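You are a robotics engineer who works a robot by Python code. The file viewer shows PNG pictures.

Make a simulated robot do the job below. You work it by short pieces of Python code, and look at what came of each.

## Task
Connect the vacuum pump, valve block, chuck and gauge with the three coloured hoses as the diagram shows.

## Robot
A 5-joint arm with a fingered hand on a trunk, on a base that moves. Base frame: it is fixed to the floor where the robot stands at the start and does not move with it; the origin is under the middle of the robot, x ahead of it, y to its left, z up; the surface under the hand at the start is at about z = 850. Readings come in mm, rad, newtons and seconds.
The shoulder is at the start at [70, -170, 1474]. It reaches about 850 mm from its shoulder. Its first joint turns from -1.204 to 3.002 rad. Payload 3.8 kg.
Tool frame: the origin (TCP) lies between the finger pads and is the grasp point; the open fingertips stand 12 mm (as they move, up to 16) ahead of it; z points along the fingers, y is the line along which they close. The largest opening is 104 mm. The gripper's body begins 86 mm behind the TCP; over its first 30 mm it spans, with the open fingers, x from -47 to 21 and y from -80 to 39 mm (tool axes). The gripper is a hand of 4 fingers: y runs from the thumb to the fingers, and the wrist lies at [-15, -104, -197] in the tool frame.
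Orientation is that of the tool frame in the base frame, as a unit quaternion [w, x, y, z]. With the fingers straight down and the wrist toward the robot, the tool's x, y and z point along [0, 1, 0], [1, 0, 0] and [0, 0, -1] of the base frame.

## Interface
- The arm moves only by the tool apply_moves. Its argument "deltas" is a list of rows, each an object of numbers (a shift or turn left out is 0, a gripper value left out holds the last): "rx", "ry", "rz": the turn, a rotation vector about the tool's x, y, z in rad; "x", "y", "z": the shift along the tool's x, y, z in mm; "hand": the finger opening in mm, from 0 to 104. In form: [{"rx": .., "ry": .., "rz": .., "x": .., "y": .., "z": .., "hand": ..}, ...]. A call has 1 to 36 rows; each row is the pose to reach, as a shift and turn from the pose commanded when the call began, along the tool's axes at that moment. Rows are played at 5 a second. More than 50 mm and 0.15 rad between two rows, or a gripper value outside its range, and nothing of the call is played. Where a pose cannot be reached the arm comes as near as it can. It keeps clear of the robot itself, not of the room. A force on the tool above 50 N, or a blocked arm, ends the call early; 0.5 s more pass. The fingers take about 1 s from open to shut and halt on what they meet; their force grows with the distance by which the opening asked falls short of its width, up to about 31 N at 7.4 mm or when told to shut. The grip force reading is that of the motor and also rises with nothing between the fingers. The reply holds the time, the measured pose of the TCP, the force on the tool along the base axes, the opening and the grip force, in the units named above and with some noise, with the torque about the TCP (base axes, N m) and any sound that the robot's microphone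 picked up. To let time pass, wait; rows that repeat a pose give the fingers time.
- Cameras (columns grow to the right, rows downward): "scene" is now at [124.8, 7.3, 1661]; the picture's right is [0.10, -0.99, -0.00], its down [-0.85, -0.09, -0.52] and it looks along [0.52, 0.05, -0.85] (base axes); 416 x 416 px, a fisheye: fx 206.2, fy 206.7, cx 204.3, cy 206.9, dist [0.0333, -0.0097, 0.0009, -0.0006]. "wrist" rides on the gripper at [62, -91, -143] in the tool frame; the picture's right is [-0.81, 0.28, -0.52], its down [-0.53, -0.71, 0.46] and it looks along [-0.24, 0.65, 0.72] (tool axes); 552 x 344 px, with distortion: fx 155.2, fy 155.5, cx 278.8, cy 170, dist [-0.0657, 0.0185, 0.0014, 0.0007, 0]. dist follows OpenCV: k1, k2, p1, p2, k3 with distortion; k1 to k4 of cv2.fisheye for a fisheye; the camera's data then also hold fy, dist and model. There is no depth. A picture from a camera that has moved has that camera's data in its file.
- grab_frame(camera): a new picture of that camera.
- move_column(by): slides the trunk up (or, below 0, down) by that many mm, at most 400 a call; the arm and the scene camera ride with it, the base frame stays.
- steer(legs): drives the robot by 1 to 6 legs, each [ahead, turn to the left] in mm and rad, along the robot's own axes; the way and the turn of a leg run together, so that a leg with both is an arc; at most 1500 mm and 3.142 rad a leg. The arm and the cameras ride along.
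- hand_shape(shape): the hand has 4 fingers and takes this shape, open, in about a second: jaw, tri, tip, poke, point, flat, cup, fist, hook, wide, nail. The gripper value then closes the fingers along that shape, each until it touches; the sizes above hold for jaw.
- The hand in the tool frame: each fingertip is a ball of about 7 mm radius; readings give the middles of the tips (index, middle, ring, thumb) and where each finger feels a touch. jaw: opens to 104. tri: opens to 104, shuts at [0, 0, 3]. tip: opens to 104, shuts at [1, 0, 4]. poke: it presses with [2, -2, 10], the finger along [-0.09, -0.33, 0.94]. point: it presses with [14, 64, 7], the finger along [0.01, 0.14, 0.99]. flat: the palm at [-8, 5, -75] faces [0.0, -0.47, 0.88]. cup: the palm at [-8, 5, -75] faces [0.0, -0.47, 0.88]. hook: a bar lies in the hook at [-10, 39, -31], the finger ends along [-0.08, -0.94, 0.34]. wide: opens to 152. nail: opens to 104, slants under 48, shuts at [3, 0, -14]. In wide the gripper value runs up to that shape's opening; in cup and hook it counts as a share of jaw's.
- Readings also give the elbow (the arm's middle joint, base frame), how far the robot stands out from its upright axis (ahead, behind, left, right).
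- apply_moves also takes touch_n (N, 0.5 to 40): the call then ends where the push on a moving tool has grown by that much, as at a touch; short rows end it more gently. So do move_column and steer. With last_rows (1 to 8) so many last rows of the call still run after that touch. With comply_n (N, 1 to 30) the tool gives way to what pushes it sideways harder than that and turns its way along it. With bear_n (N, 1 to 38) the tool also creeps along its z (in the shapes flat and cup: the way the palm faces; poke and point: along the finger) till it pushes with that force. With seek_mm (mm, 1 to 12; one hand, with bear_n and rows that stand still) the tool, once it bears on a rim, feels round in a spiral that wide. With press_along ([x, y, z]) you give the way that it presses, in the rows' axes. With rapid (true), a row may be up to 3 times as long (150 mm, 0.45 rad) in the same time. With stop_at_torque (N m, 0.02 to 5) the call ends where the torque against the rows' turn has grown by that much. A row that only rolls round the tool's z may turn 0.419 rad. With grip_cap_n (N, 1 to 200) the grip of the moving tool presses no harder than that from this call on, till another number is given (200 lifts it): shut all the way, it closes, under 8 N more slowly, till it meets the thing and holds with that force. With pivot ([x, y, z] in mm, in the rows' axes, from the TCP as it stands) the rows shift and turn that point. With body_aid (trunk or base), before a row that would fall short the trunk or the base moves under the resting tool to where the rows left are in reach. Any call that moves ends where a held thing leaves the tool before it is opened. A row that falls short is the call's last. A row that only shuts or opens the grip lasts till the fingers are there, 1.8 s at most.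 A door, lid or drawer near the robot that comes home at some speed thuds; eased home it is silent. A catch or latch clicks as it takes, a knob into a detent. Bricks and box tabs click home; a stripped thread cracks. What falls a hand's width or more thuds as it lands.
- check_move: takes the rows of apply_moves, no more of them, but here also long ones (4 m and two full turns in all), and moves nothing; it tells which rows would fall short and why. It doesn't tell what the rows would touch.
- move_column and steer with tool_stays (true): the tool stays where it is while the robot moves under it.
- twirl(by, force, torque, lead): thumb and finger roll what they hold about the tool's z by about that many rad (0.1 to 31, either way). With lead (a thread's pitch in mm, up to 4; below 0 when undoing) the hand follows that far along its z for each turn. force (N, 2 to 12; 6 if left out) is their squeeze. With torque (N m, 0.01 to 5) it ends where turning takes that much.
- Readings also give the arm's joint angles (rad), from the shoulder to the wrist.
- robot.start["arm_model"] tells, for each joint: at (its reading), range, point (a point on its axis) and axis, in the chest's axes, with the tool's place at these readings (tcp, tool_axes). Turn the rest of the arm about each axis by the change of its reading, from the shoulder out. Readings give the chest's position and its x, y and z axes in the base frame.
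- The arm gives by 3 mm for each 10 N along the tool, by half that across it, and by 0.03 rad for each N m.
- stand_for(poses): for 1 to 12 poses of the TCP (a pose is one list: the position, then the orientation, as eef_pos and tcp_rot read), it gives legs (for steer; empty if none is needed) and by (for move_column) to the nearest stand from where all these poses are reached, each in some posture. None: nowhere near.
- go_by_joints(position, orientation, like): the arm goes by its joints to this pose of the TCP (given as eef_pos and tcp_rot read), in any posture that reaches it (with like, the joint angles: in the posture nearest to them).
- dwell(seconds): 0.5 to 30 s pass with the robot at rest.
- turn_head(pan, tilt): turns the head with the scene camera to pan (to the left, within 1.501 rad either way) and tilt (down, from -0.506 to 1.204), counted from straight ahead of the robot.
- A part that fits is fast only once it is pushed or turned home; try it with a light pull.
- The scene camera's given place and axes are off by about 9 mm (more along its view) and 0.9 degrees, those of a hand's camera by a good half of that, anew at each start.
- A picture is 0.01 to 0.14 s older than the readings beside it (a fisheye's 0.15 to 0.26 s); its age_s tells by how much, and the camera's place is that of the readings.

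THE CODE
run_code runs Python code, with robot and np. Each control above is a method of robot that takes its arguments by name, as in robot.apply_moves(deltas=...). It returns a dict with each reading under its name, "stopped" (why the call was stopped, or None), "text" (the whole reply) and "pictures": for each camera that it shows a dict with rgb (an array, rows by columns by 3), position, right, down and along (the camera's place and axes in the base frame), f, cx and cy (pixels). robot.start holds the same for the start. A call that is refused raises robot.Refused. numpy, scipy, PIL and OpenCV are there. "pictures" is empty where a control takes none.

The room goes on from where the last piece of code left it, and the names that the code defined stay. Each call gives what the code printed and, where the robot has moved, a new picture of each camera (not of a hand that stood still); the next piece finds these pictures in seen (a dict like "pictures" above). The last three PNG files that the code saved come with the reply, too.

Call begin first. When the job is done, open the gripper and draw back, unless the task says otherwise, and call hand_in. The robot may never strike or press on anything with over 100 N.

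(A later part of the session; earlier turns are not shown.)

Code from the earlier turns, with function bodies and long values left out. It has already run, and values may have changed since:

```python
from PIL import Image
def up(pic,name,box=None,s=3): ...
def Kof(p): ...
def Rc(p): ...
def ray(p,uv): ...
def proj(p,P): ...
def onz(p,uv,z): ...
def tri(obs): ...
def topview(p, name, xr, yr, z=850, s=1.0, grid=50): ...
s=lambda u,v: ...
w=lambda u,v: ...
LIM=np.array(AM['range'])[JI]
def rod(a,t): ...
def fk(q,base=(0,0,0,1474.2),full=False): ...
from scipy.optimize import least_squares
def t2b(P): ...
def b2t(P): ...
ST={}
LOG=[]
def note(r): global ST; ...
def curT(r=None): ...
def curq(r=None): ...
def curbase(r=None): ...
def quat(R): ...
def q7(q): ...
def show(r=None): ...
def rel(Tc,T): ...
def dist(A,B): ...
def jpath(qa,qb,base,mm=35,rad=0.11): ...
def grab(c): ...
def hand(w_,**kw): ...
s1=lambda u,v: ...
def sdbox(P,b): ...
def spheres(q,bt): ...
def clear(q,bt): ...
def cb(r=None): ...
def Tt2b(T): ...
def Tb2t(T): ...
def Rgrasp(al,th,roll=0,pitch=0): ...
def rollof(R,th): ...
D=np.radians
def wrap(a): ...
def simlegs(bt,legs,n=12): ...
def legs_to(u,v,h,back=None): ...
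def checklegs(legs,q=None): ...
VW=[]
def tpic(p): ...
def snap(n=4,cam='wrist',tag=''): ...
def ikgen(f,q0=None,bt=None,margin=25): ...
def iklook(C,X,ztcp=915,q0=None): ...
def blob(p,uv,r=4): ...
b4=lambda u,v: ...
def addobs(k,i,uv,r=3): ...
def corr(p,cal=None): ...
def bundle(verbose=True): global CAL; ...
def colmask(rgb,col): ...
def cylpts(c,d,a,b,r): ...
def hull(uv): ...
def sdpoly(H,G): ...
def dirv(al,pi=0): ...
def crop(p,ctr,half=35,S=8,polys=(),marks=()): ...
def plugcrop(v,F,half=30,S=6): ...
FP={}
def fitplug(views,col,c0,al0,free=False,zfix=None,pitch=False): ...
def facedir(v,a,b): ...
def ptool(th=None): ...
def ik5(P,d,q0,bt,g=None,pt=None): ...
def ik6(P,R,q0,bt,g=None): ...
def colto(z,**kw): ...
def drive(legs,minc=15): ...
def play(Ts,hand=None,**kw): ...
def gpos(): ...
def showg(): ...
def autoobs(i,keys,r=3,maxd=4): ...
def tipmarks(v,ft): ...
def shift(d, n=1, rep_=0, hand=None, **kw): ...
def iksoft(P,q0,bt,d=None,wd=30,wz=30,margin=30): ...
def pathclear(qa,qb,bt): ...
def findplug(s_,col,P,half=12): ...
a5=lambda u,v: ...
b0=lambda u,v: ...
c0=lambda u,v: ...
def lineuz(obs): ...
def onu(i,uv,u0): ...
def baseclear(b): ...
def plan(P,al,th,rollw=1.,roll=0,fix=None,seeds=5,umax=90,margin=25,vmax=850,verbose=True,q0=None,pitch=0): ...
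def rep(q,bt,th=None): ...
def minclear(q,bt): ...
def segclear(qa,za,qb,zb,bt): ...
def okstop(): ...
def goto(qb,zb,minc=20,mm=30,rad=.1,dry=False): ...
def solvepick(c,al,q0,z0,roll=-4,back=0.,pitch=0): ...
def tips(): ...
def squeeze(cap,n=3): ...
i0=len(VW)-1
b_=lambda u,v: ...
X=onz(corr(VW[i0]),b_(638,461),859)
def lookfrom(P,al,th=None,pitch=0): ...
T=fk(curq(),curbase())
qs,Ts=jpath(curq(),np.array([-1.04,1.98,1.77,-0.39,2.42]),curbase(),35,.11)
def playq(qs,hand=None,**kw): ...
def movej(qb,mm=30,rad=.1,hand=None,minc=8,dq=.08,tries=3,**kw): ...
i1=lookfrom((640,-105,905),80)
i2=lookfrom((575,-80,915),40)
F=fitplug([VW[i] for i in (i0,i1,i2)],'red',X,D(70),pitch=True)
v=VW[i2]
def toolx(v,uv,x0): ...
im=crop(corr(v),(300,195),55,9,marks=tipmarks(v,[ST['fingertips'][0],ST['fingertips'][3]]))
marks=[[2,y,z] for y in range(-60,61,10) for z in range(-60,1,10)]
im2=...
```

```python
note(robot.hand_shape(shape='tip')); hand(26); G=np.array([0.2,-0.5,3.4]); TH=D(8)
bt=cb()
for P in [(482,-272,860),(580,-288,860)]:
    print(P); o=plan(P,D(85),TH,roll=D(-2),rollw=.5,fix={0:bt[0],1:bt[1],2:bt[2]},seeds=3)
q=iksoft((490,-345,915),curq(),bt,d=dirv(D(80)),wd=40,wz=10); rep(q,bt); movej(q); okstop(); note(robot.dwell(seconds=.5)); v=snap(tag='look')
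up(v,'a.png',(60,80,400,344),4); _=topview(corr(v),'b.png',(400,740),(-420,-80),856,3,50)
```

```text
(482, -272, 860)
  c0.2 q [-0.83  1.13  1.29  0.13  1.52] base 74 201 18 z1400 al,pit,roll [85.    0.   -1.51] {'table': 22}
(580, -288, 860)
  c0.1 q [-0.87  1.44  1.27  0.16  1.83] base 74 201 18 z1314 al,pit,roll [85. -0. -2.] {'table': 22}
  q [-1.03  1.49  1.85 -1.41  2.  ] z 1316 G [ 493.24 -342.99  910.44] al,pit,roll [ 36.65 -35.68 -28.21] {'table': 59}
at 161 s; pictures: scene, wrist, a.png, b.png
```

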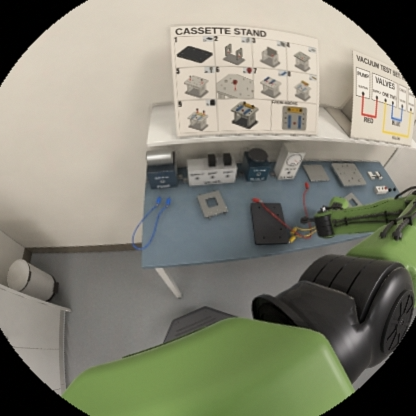

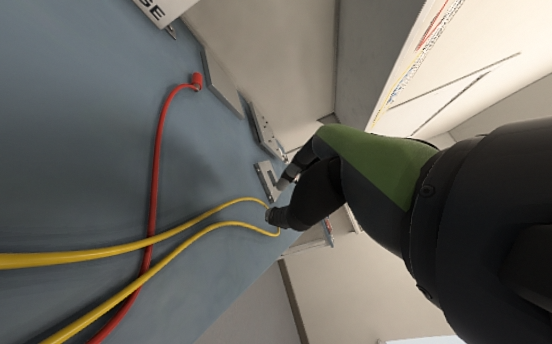

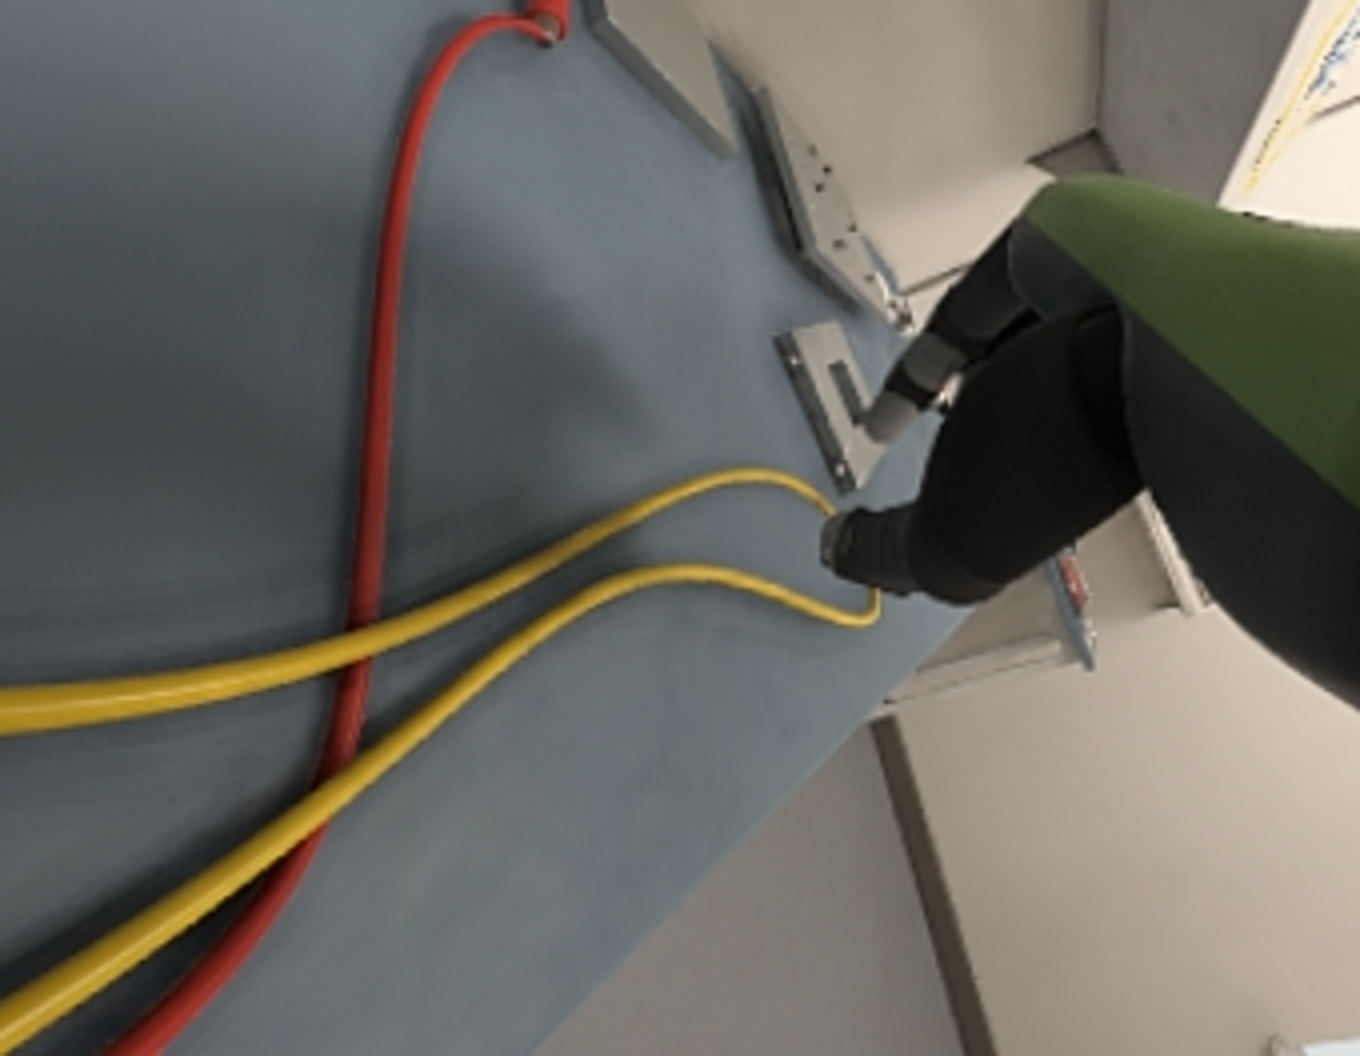

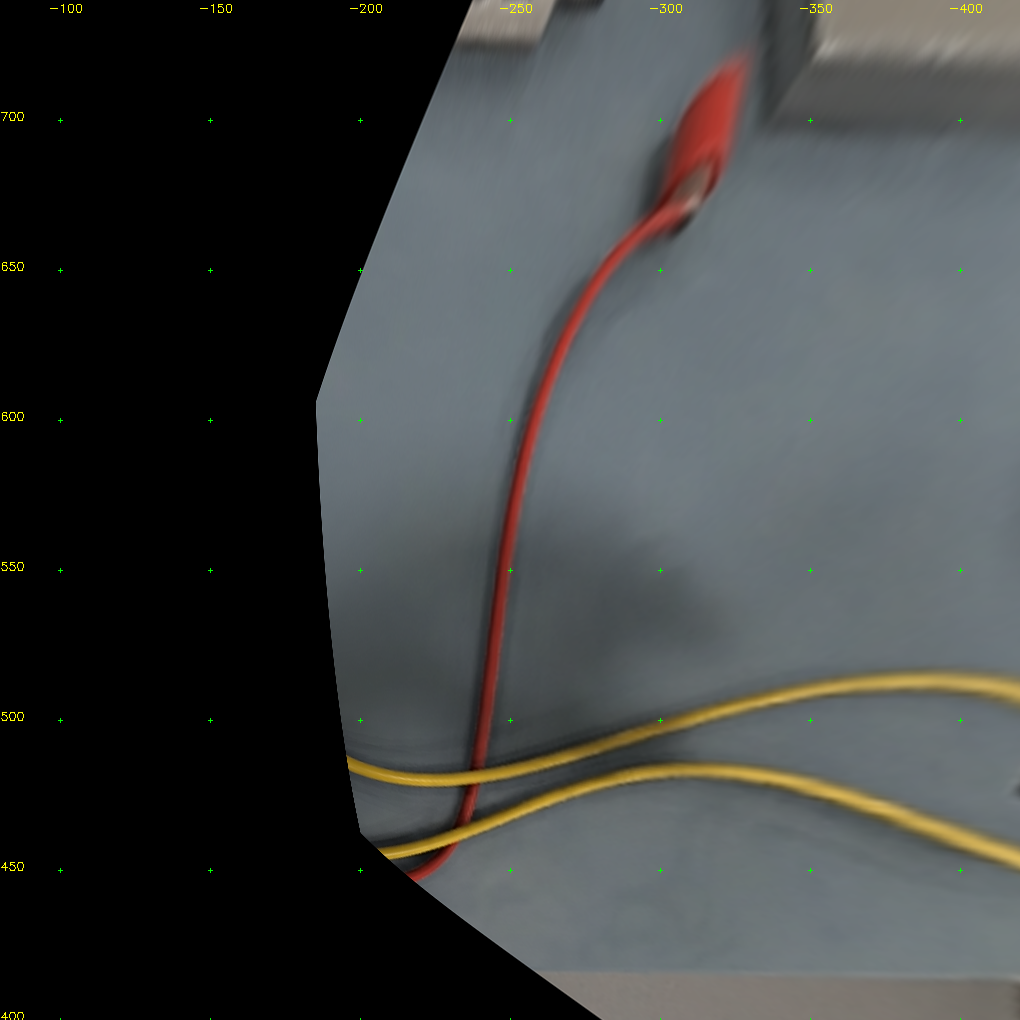

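```python
GTH=np.array([0,-21.5,3.]); ZT_=np.array([0,0,1.])
Rd=Rgrasp(D(85),D(4),D(-4)); dz=Rd[:,2]
bt=cb(); bt[3]=1360
q=np.array([-0.83,1.2,1.29,0.13,1.6]); PQ=[]
for P in [(456,-268,860),(485,-272,860),(515,-276,860),(545,-280,860),(575,-285,860)]:
    q,e=ik5(np.array(P,float),dz,q,bt,g=GTH,pt=ZT_); PQ.append(q); print(round(e,2),end=''); rep(q,bt)
goto(PQ[0],1360+40); note(robot.dwell(seconds=.5)); showg()
note(robot.move_column(by=-25.)); okstop(); v=snap(tag='x')
Image.fromarray(crop(corr(v),(280,200),70,6)).save('a.png')
```

```text
0.0  q [-0.94  1.28  1.22  0.62  0.99] z 1360 G [ 472.   -254.5   861.67] al,pit,roll [128.82  -7.92  -5.71] {'table': 23}
0.0  q [-0.87  1.26  1.23  0.46  1.17] z 1360 G [ 503.75 -262.67  861.61] al,pit,roll [115.23  -6.58  -5.52] {'table': 23}
0.0  q [-0.82  1.26  1.29  0.18  1.45] z 1360 G [ 535.84 -273.74  861.32] al,pit,roll [95.18 -4.78 -4.68] {'table': 23}
12.67  q [-0.8   1.27  1.37 -0.09  1.7 ] z 1360 G [ 557.89 -283.08  868.59] al,pit,roll [77.87 -3.52 -4.84] {'table': 30}
31.55  q [-0.76  1.28  1.35 -0.09  1.7 ] z 1360 G [ 575.73 -286.52  879.35] al,pit,roll [77.35 -3.46 -6.8 ] {'table': 40}
goto: clearance 52, 2 steps
t 168.5 stop: None | tcp(t) [ 471.53 -254.8   902.4 ] F(t) [-0.31 -0.32 -0.3 ] M [-0.03 -0.01  0.  ] w 24.2 gf 0.1 | q [-0.94  1.28  1.23  0.61  0.98] base(t) [ 73.96 200.42] hd 17.9 z 1401.2
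   G [ 471.26 -254.76  898.97] al,pit,roll [128.48  -7.92  -5.42]
at 169 s; pictures: scene, wrist, a.png
```

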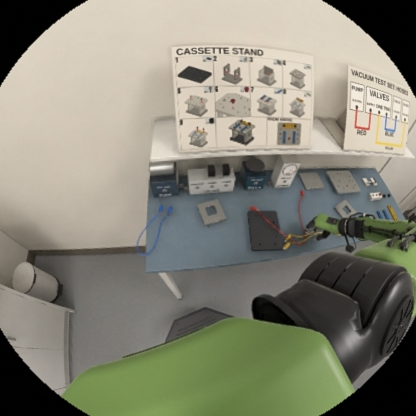

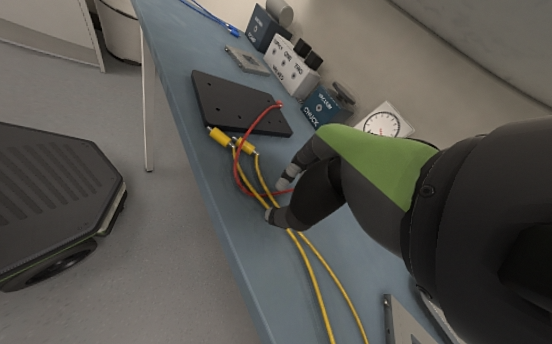

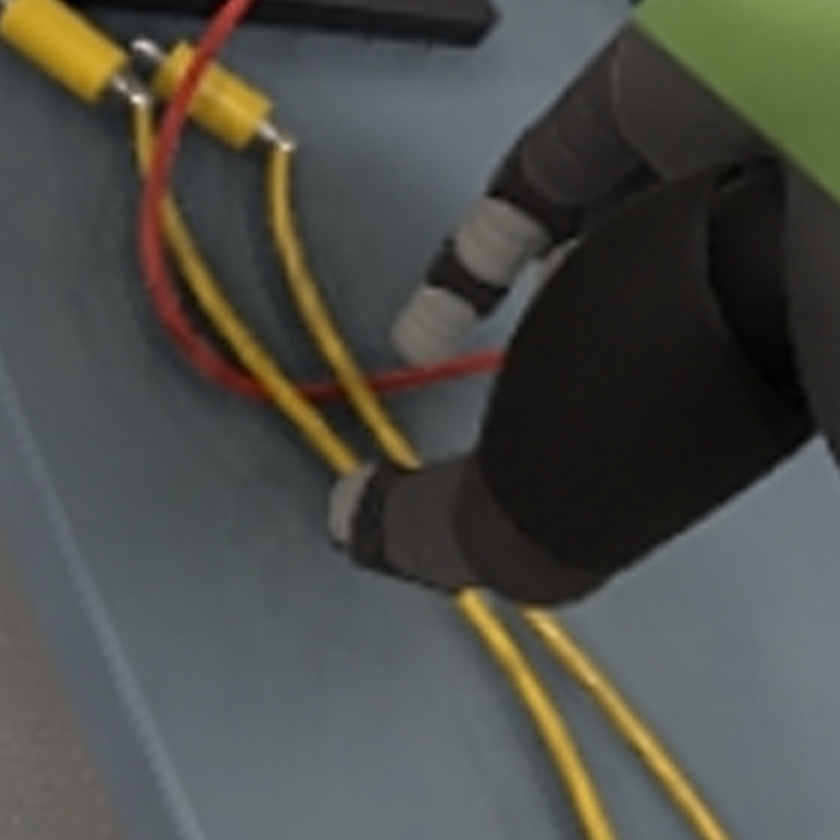

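```python
def ikw(P,q0,bt,al,pit=0,roll=0,w=(1,1,1),g=None,th=None):
    g=G if g is None else g; th=TH if th is None else th; P=np.array(P,float); tg=np.array([al,pit,roll],float)
    def res(dq):
        q=q0+dq; T=fk(q,bt); e=(rollof(T[:3,:3],th)-tg+180)%360-180
        return np.r_[(T[:3,:3]@g+T[:3,3]-P)*20,e*np.array(w),np.maximum(LIM[:,0]+[.08,.2,.3,.25,.3]-q,0)*1500,np.maximum(q-LIM[:,1]+[.1,.2,.2,.25,.3],0)*1500,dq*.5]
    return q0+least_squares(res,np.zeros(5),max_nfev=80).x
TH=D(4)
for z in [1340,1370,1400]:
    bt=cb(); bt[3]=z; q=np.array([-0.83,1.2,1.29,0.13,1.6]); print(z)
    for P in [(456,-272,860),(515,-280,860),(575,-288,860)]:
        q=ikw(P,q,bt,85,0,-6,w=(.5,.7,1.5),g=GTH); rep(q,bt)
```

```text
1340
  q [-0.9   1.26  1.09  0.73  1.5 ] z 1340 G [ 476.17 -266.23  861.11] al,pit,roll [106.17  15.53  -4.04] {'table': 21}
  q [-0.84  1.3   1.2   0.39  1.58] z 1340 G [ 535.86 -277.74  861.12] al,pit,roll [95.96  7.21 -4.06] {'table': 22}
  q [-0.66  1.23  1.31 -0.07  1.57] z 1340 G [ 595.42 -291.36  863.57] al,pit,roll [ 79.85  -1.06 -10.85] {'table': 22}
1370
  q [-0.87  1.2   1.16  0.52  1.45] z 1370 G [ 476.64 -268.21  861.06] al,pit,roll [100.31  10.2   -3.88] {'table': 22}
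  q [-0.78  1.2   1.29  0.08  1.52] z 1370 G [ 535.93 -280.98  861.54] al,pit,roll [86.75  0.88 -5.25] {'table': 22}
  q [-0.54  1.07  1.26 -0.15  1.42] z 1370 G [ 594.95 -292.81  864.44] al,pit,roll [ 75.31  -2.3  -13.27] {'table': 21}
1400
  q [-0.81  1.1   1.22  0.29  1.39] z 1400 G [ 476.93 -270.69  861.15] al,pit,roll [93.23  4.79 -4.16] {'table': 22}
  q [-0.66  1.06  1.27 -0.03  1.39] z 1400 G [ 535.64 -282.92  862.56] al,pit,roll [81.12 -1.64 -8.06] {'table': 22}
  q [-0.42  0.95  1.19 -0.22  1.27] z 1400 G [ 594.65 -293.82  864.56] al,pit,roll [ 71.7   -5.18 -13.7 ] {'table': 21}
at 169 s; pictures: none, as the robot has not moved
```

```python
bt=cb(); bt[3]=1400; q=ikw((455,-272,860),np.array([-0.81,1.1,1.22,0.29,1.39]),bt,85,0,-6,w=(.5,.7,1.5),g=GTH)
goto(q,1428,mm=20); showg()
note(robot.move_column(by=-20.)); okstop()
note(robot.move_column(by=-14.,touch_n=2.)); showg(); print(ST.get('touch'))
def ppos(g):
    T=Tb2t(curT()); return T[:3,:3]@g+T[:3,3]
def mpos(g):
    T=fk(curq(),cb()); return T[:3,:3]@g+T[:3,3]
print(ppos(GTH),mpos(GTH)); ZTH=mpos(GTH)[2]
def line(g,P1,al,pit,roll,w,step=6,**kw):
    bt=cb(); q=curq(); P0=mpos(g); P1=np.array(P1,float); n=max(1,int(np.ceil(np.linalg.norm(P1-P0)/step))); qs=[]
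    a0=rollof(fk(q,bt)[:3,:3],TH); tg=np.array([al,pit,roll],float)
    for k in range(1,n+1):
        a=a0+((tg-a0+180)%360-180)*k/n; q=ikw(P0+(P1-P0)*k/n,q,bt,*a,w=w,g=g); qs.append(q)
    m=min(minclear(q,bt) for q in qs); assert m>kw.pop('minc',3),m
    return playq(qs,**kw)
line(GTH,(500,-277,ZTH+.5),85,0,-6,(.5,.7,1.5),step=5); showg(); print(ST.get('touch'))
v=snap(tag='x'); up(v,'a.png',(130,60,420,320),4)
```

```text
goto: clearance 38, 2 steps
t 172.5 stop: None | tcp(t) [ 477.93 -271.    890.4 ] F(t) [0.53 0.67 0.2 ] M [-0.03 -0.01 -0.03] w 24.2 gf 0.0 | q [-0.81  1.1   1.21  0.3   1.38] base(t) [ 73.81 200.26] hd 17.9 z 1427.0
   G [ 477.65 -270.3   887.04] al,pit,roll [93.61  4.75 -4.44]
t 174.8 stop: the force on the tool changed by as much as was asked; the commanded pose is now the measured one | tcp(t) [ 478.36 -269.98  864.2 ] F(t) [-1.   -0.52  5.2 ] M [-0.03  0.1  -0.01] w 24.5 gf 0.1 | q [-0.81  1.1   1.22  0.3   1.38] base(t) [ 75.61 200.  ] hd 17.9 z 1400.2
   G [ 478.07 -269.28  860.84] al,pit,roll [93.77  4.77 -4.29]
[None, None, None, [-6.2, -21.3, 11.4]]
[ 457.15 -270.79  859.64] [ 458.25 -271.56  860.21]
t 177.0 stop: None | tcp(t) [ 519.91 -275.92  866.1 ] F(t) [-0.73  0.34  0.2 ] M [-0.01  0.   -0.02] w 25.0 gf 0.1 | q [-0.72  1.08  1.27  0.04  1.42] base(t) [ 74.28 200.11] hd 17.9 z 1400.4
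   G [ 519.82 -275.47  862.69] al,pit,roll [84.06  0.02 -6.2 ]
None
at 177 s; pictures: scene, wrist, a.png
```

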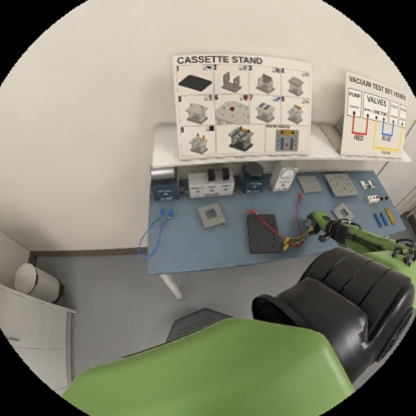

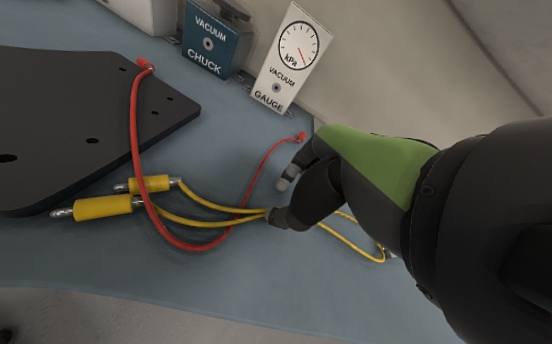

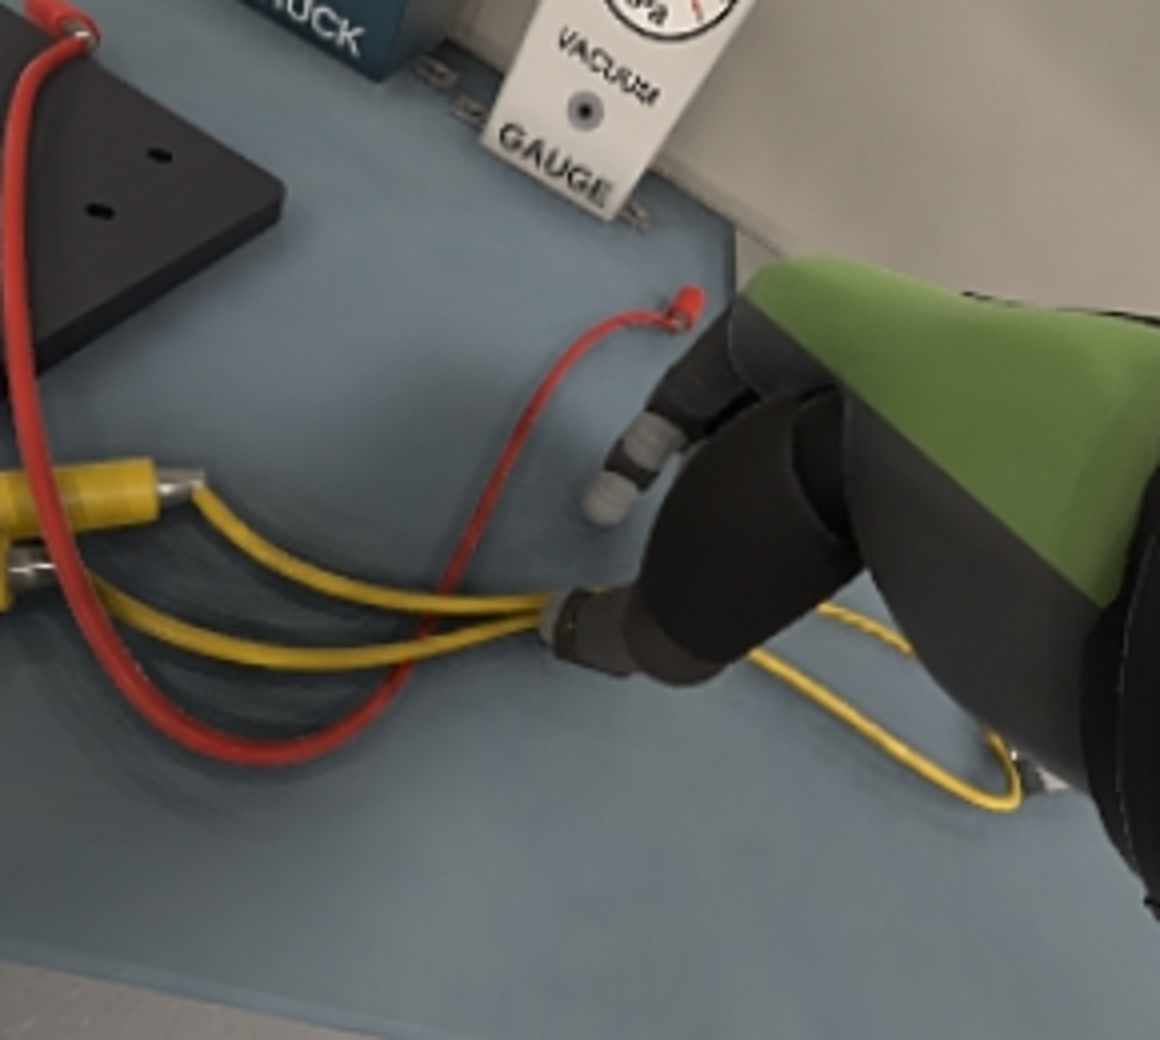

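```python
line(GTH,(540,-278,ZTH+.3),82,0,-7,(.5,.7,1.5),step=5); showg(); print(ST.get('touch'))
v=snap(tag='x'); _=topview(corr(v),'b.png',(400,740),(-520,-60),856,3,50)
s_=snap(cam='scene'); _=topview(s_,'a.png',(350,750),(-700,50),850,1.8,50)
```

```text
t 179.3 stop: None | tcp(t) [ 559.16 -283.13  867.  ] F(t) [-0.83  0.68  0.1 ] M [ 0.02 -0.02  0.02] w 24.5 gf 0.1 | q [-0.57  1.02  1.26 -0.13  1.38] base(t) [ 74.22 200.23] hd 17.9 z 1400.4
   G [ 559.34 -282.86  863.57] al,pit,roll [ 76.23  -2.31 -10.22]
None
at 179 s; pictures: scene, wrist, b.png, a.png
```

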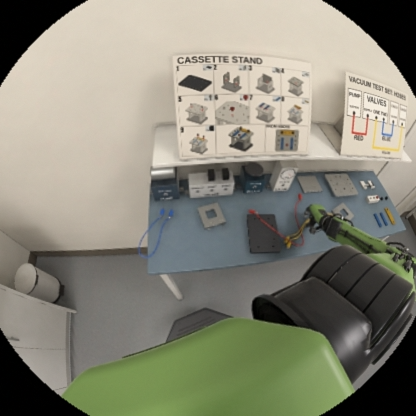

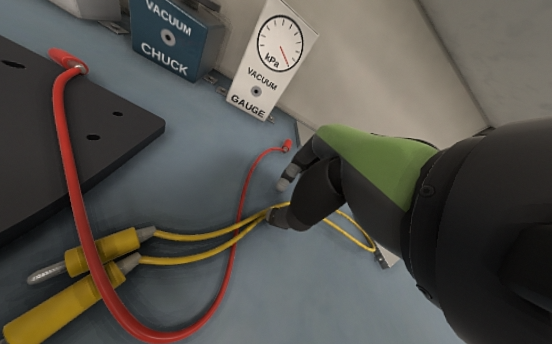

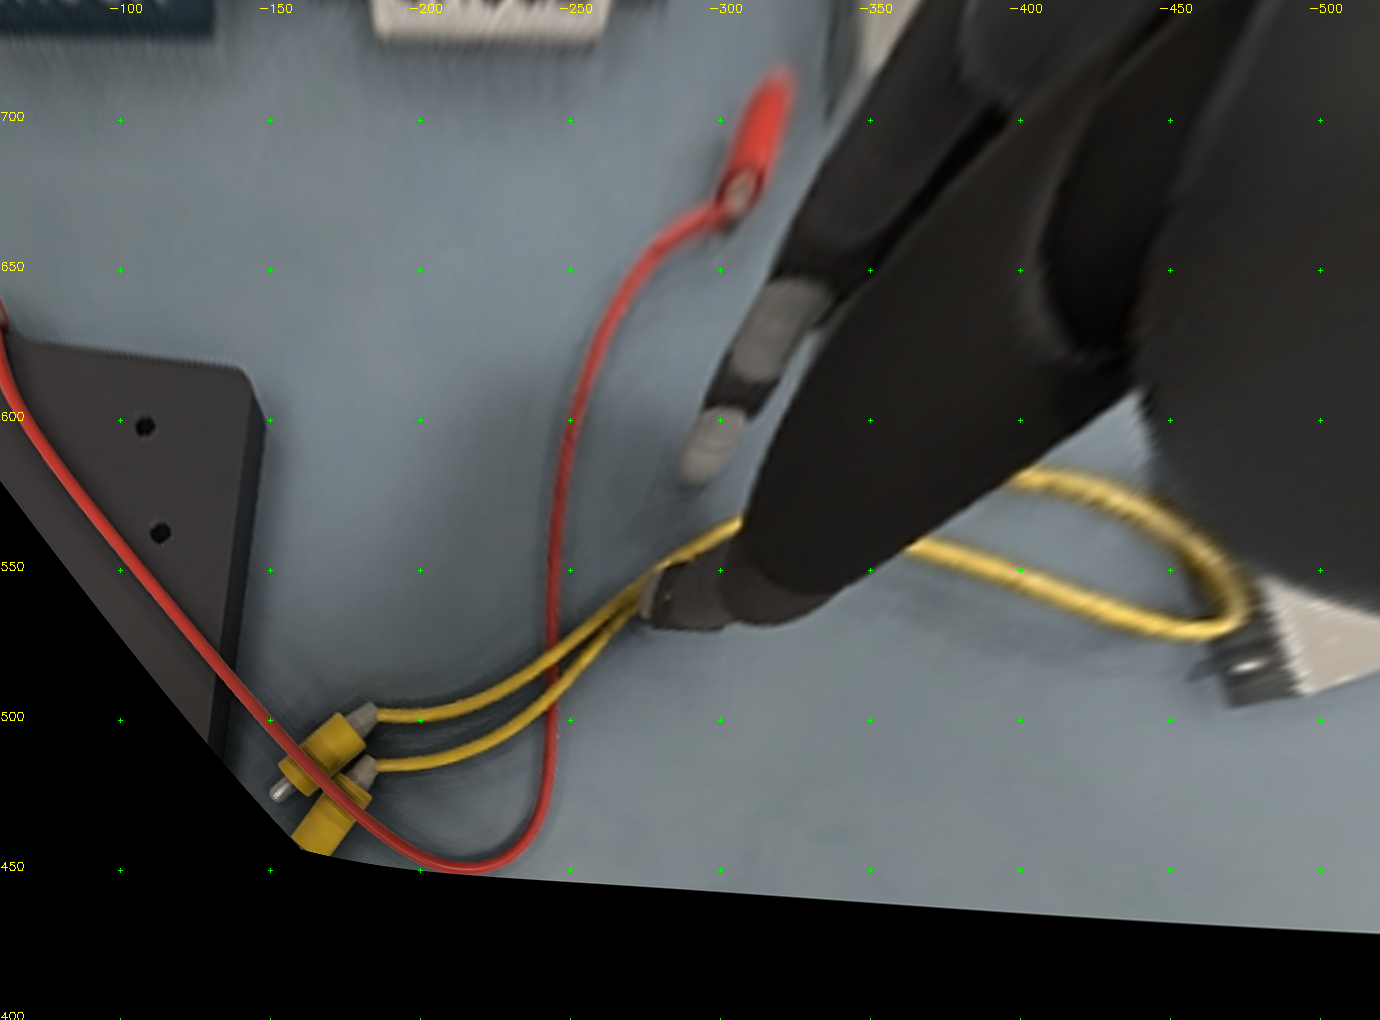

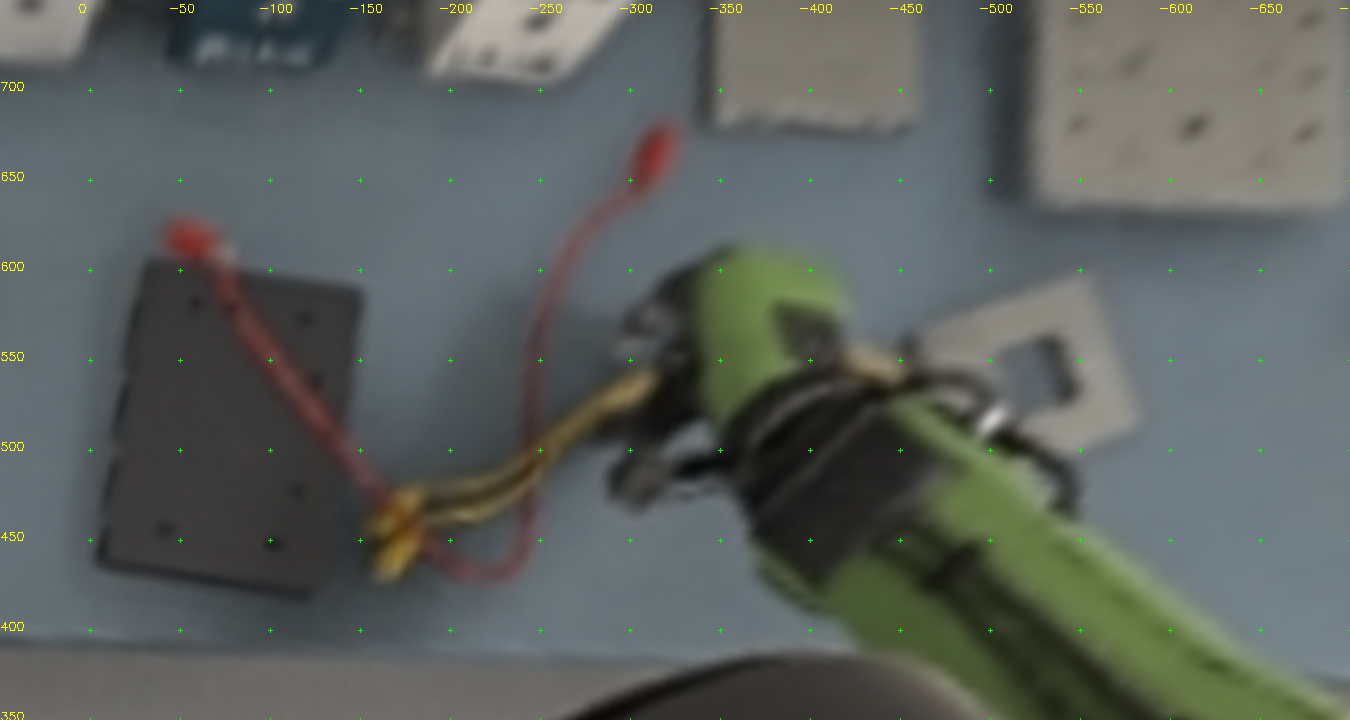

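```python
line(GTH,(575,-276,ZTH+.3),82,0,-9,(.5,.7,1.5),step=4); showg(); print(ST.get('touch'))
v=snap(tag='x')
s_=snap(cam='scene'); _=topview(s_,'a.png',(350,750),(-700,50),850,1.8,50); up(v,'b.png',(0,60,420,344),3)
```

```text
t 181.6 stop: None | tcp(t) [ 593.47 -282.15  868.2 ] F(t) [-0.31 -0.32  0.2 ] M [0.03 0.02 0.  ] w 24.9 gf 0.0 | q [-0.43  0.95  1.21 -0.18  1.29] base(t) [ 74.22 200.23] hd 17.9 z 1400.4
   G [ 593.85 -281.99  864.78] al,pit,roll [ 72.57  -2.71 -13.83]
None
at 182 s; pictures: scene, wrist, a.png, b.png
```

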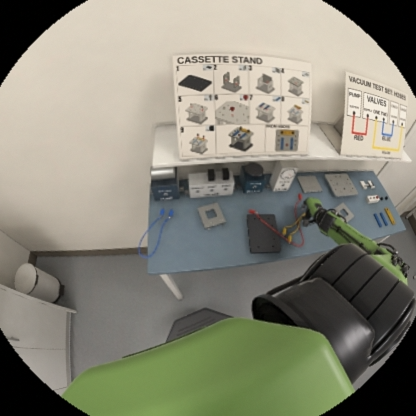

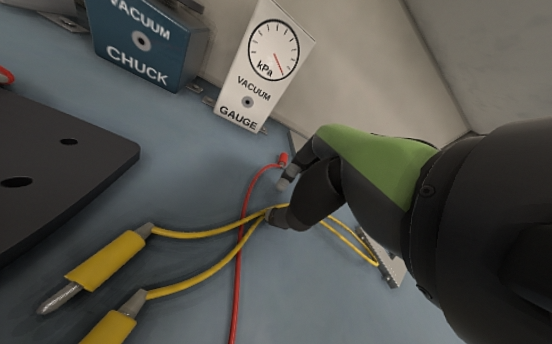

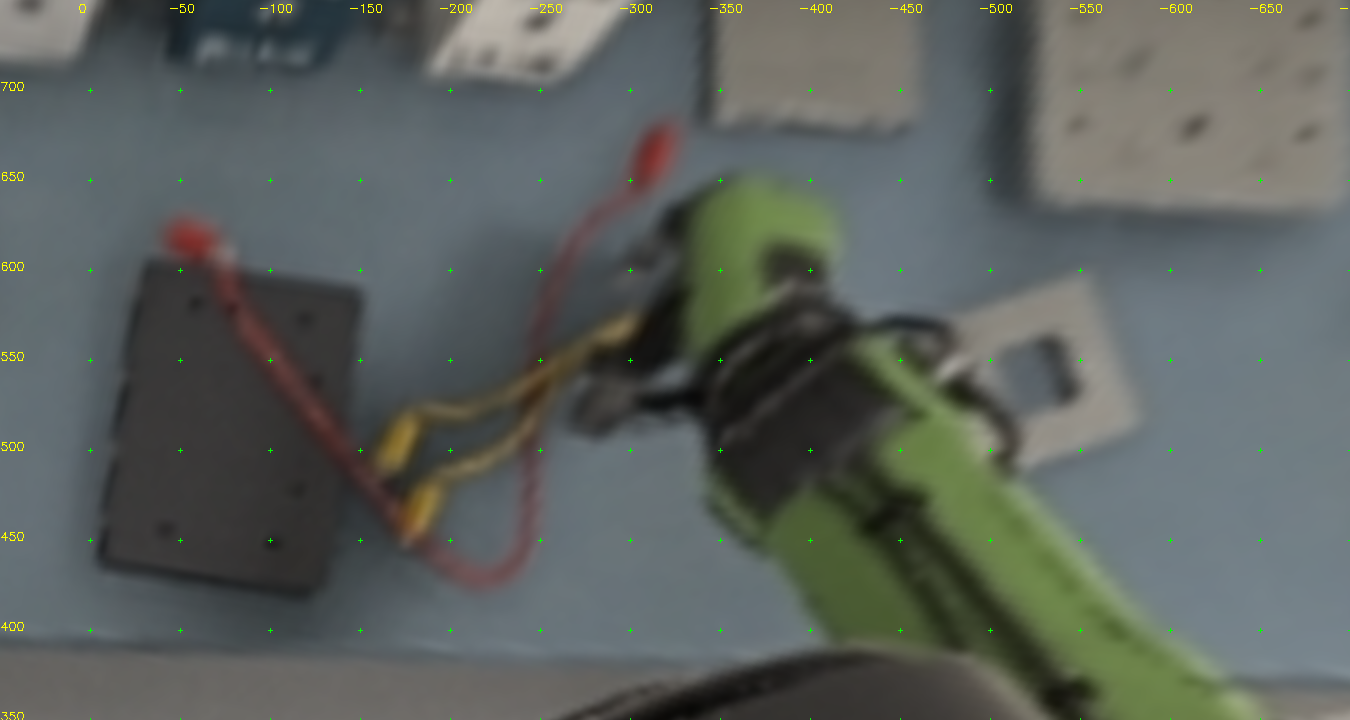

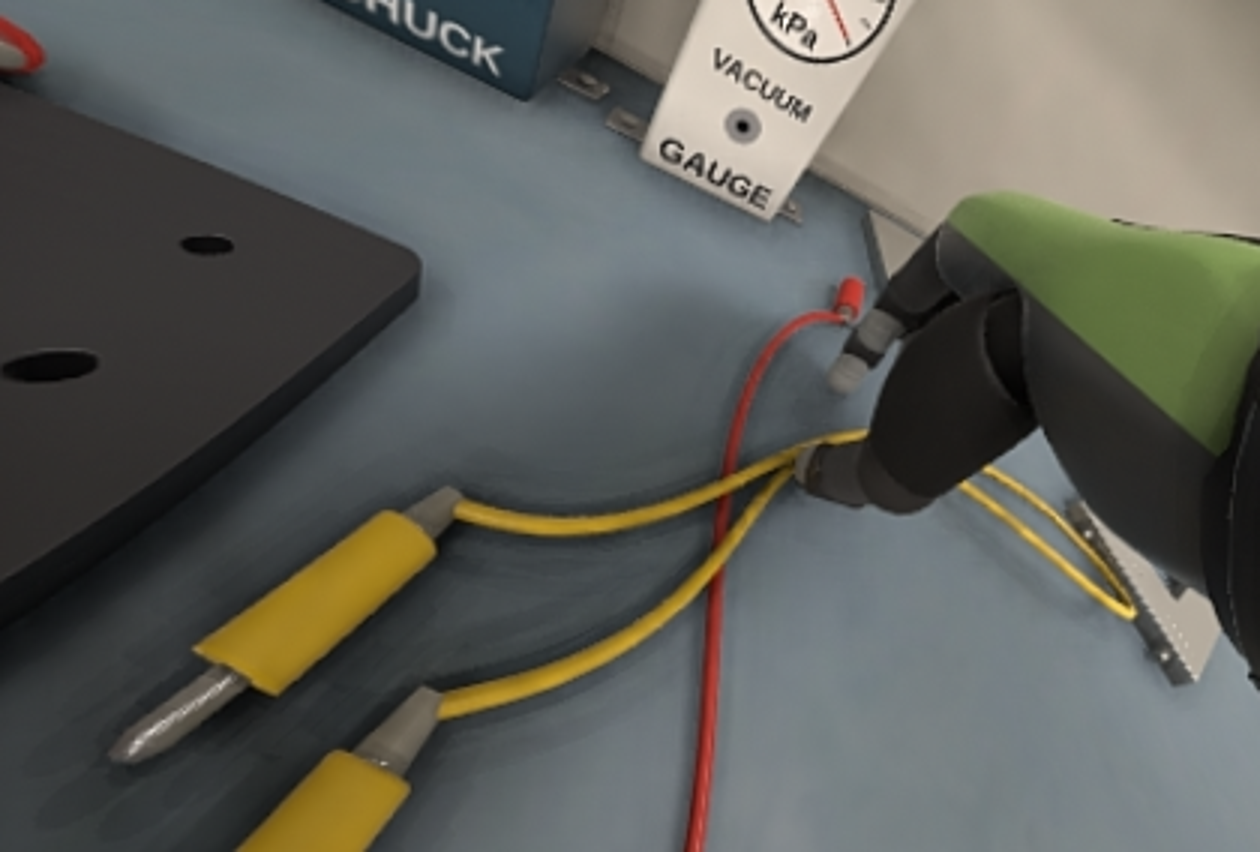

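```python
line(GTH,(606,-284,ZTH+.3),82,0,-9,(.5,.7,1.5),step=4); showg(); print(ST.get('touch'))
line(GTH,(594,-283,ZTH+1.5),82,0,-9,(.5,.7,1.5),step=4)
note(robot.move_column(by=60.)); okstop(); note(robot.dwell(seconds=1))
v=snap(tag='x')
s_=snap(cam='scene'); _=topview(s_,'a.png',(350,750),(-700,50),850,1.8,50); _=topview(corr(v),'b.png',(400,740),(-520,0),856,2.6,50)
```

```text
t 183.6 stop: None | tcp(t) [ 621.38 -290.06  868.1 ] F(t) [-0.89  0.49  3.1 ] M [0.04 0.07 0.01] w 25.4 gf 0.0 | q [-0.3   0.9   1.15 -0.29  1.2 ] base(t) [ 73.01 200.72] hd 17.9 z 1399.0
   G [ 621.81 -290.1   864.68] al,pit,roll [ 67.64  -5.24 -15.31]
[None, None, None, [2.9, -25.2, 12.4]]
at 187 s; pictures: scene, wrist, a.png, b.png
```

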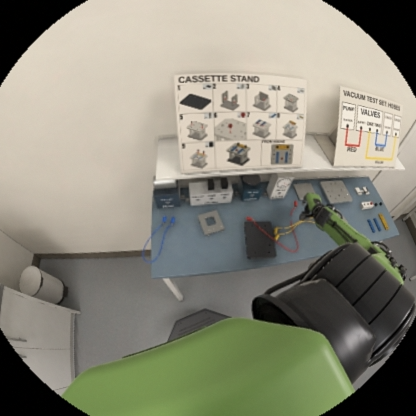

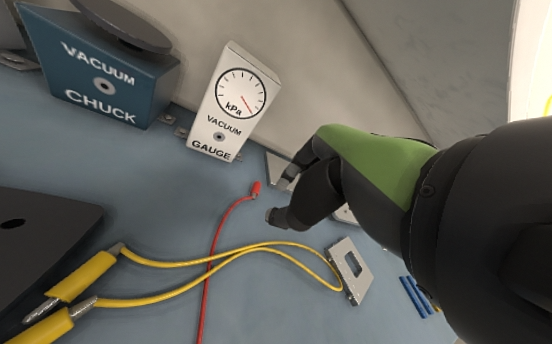

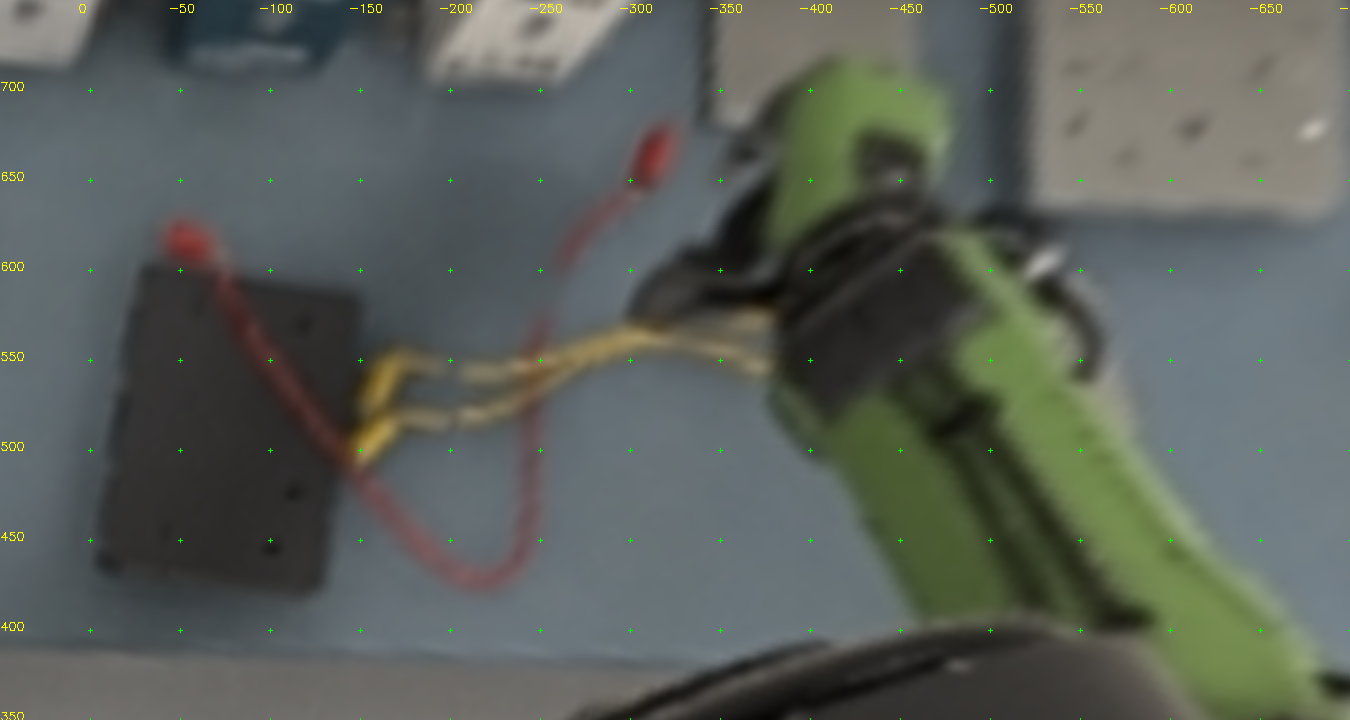

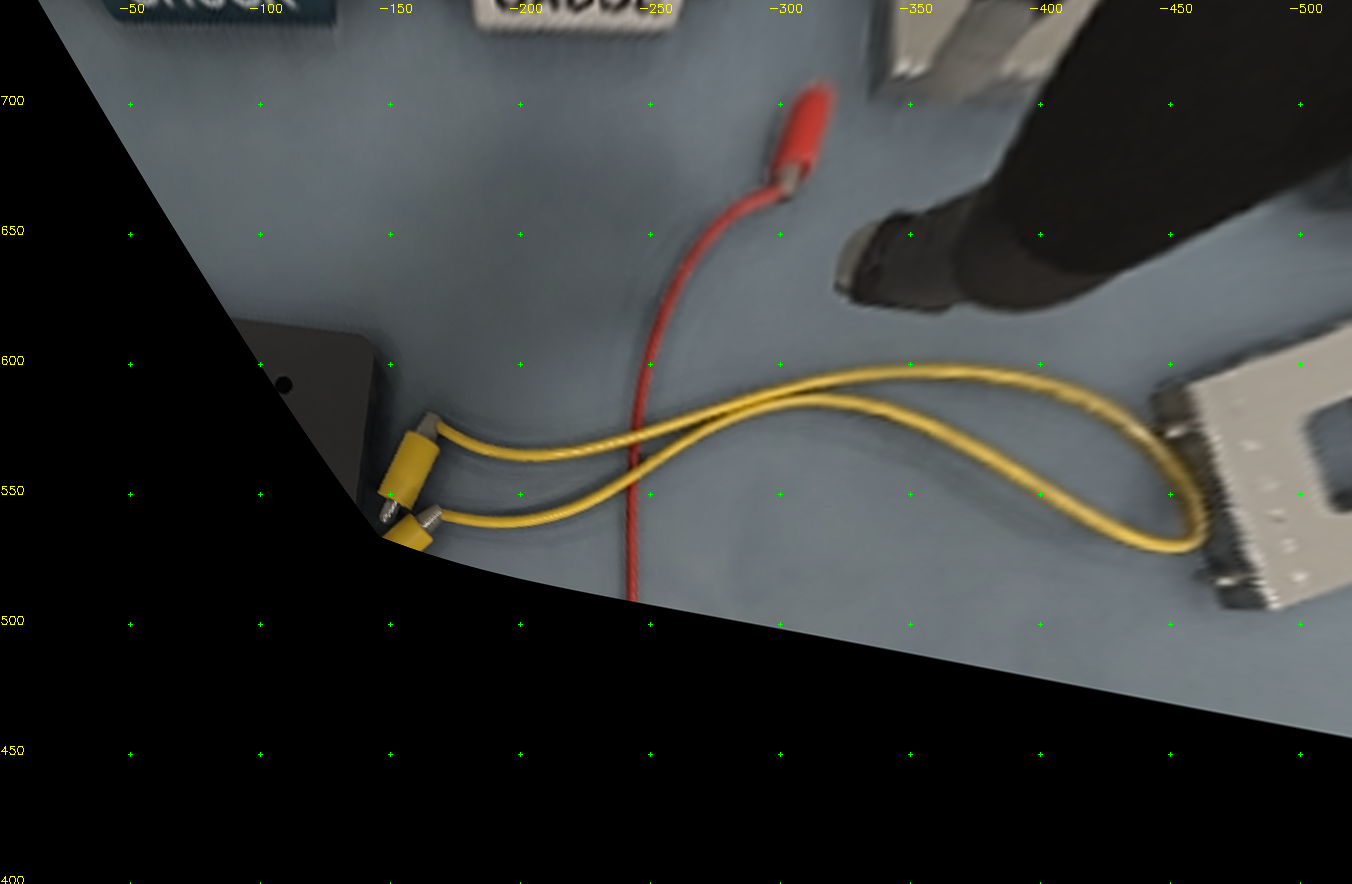

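```python
iv=len(VW)-2; v=VW[iv]; print(v['cam'])
X=onz(corr(v),(257,189),857); F=fitplug([v],'red',X,D(-12),zfix=857); FP['redB']=F; print(F,np.degrees(F['al']))
TH=D(36); bt=cb()
for al in [np.degrees(F['al']),20,45]:
    print(al); o=plan(F['c']+[0,0,2],D(al),TH,roll=D(2),fix={0:bt[0],1:bt[1]},seeds=3)
Image.fromarray(plugcrop(v,F,30,10)).save('a.png')
```

```text
wrist
{'c': array([ 687.55, -308.11,  857.  ]), 'al': -0.3449461836576703, 'L': 24.999385607818564, 'r': 6.997400458996999, 'pitch': -3.8105215686102784e-06, 'rms': 0.2} -19.76396048272908
-19.76396048272908
  c0.9 q [ 0.07  0.84  1.18 -1.23  2.43] base 75 200 19 z1311 al,pit,roll [-19.76   0.     2.  ] {'table': 14, 'gauge': 27}
20
  c1.1 q [-0.48  0.99  0.78 -0.17  2.6 ] base 75 200 35 z1386 al,pit,roll [20.    0.01  1.88] {'table': 14}
  c1.8 q [ 0.83  0.03  1.03 -1.02  0.94] base 75 200 -29 z1170 al,pit,roll [19.99 -0.    1.96] {'table': 14}
45
  c0.4 q [-0.71  1.34  1.01  0.16  2.6 ] base 75 200 25 z1272 al,pit,roll [45.    0.    1.96] {'table': 14}
at 187 s; pictures: a.png
```

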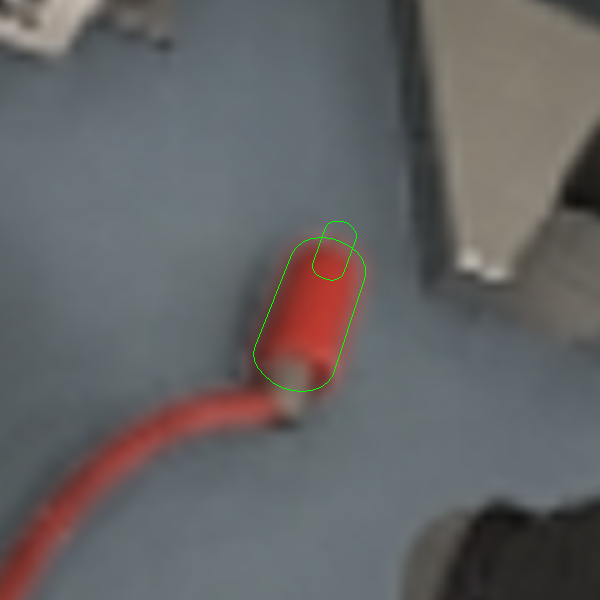

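```python
qg,zg=solvepick(F['c']+[0,0,2],F['al'],[0.07,0.84,1.18,-1.23,2.43],1311,roll=3,back=1)
hand(26); goto(qg,zg+45); note(robot.dwell(seconds=.5)); showg(); v1=snap(tag='hoverRB')
note(robot.move_column(by=-33.)); okstop(); showg(); v2=snap(tag='hoverRB')
Image.fromarray(np.hstack([plugcrop(v,F,40,8) for v in (v1,v2)])).save('a.png')
```

```text
q [ 0.1   0.83  1.2  -1.24  2.4 ] z 1307 G [ 686.61 -307.77  859.  ] al,pit,roll [-19.76  -0.     3.  ] {'table': 13, 'gauge': 29}
goto: clearance 27, 6 steps
t 195.9 stop: None | tcp(t) [ 684.86 -305.58  907.  ] F(t) [-0.14  0.88 -0.5 ] M [-0.01 -0.01  0.01] w 24.9 gf 0.1 | q [ 0.1   0.83  1.2  -1.24  2.4 ] base(t) [ 73.43 200.06] hd 17.9 z 1352.8
   G [ 687.1  -305.72  904.39] al,pit,roll [-19.79  -0.16   2.88]
t 196.9 stop: None | tcp(t) [ 683.76 -306.08  874.7 ] F(t) [-0.19 -0.26  0.7 ] M [-0.01 -0.01  0.02] w 24.9 gf 0.1 | q [ 0.1   0.83  1.2  -1.24  2.4 ] base(t) [ 74.73 199.86] hd 17.9 z 1319.2
   G [ 686.   -306.21  872.09] al,pit,roll [-19.79  -0.16   2.88]
at 197 s; pictures: scene, wrist, a.png
```

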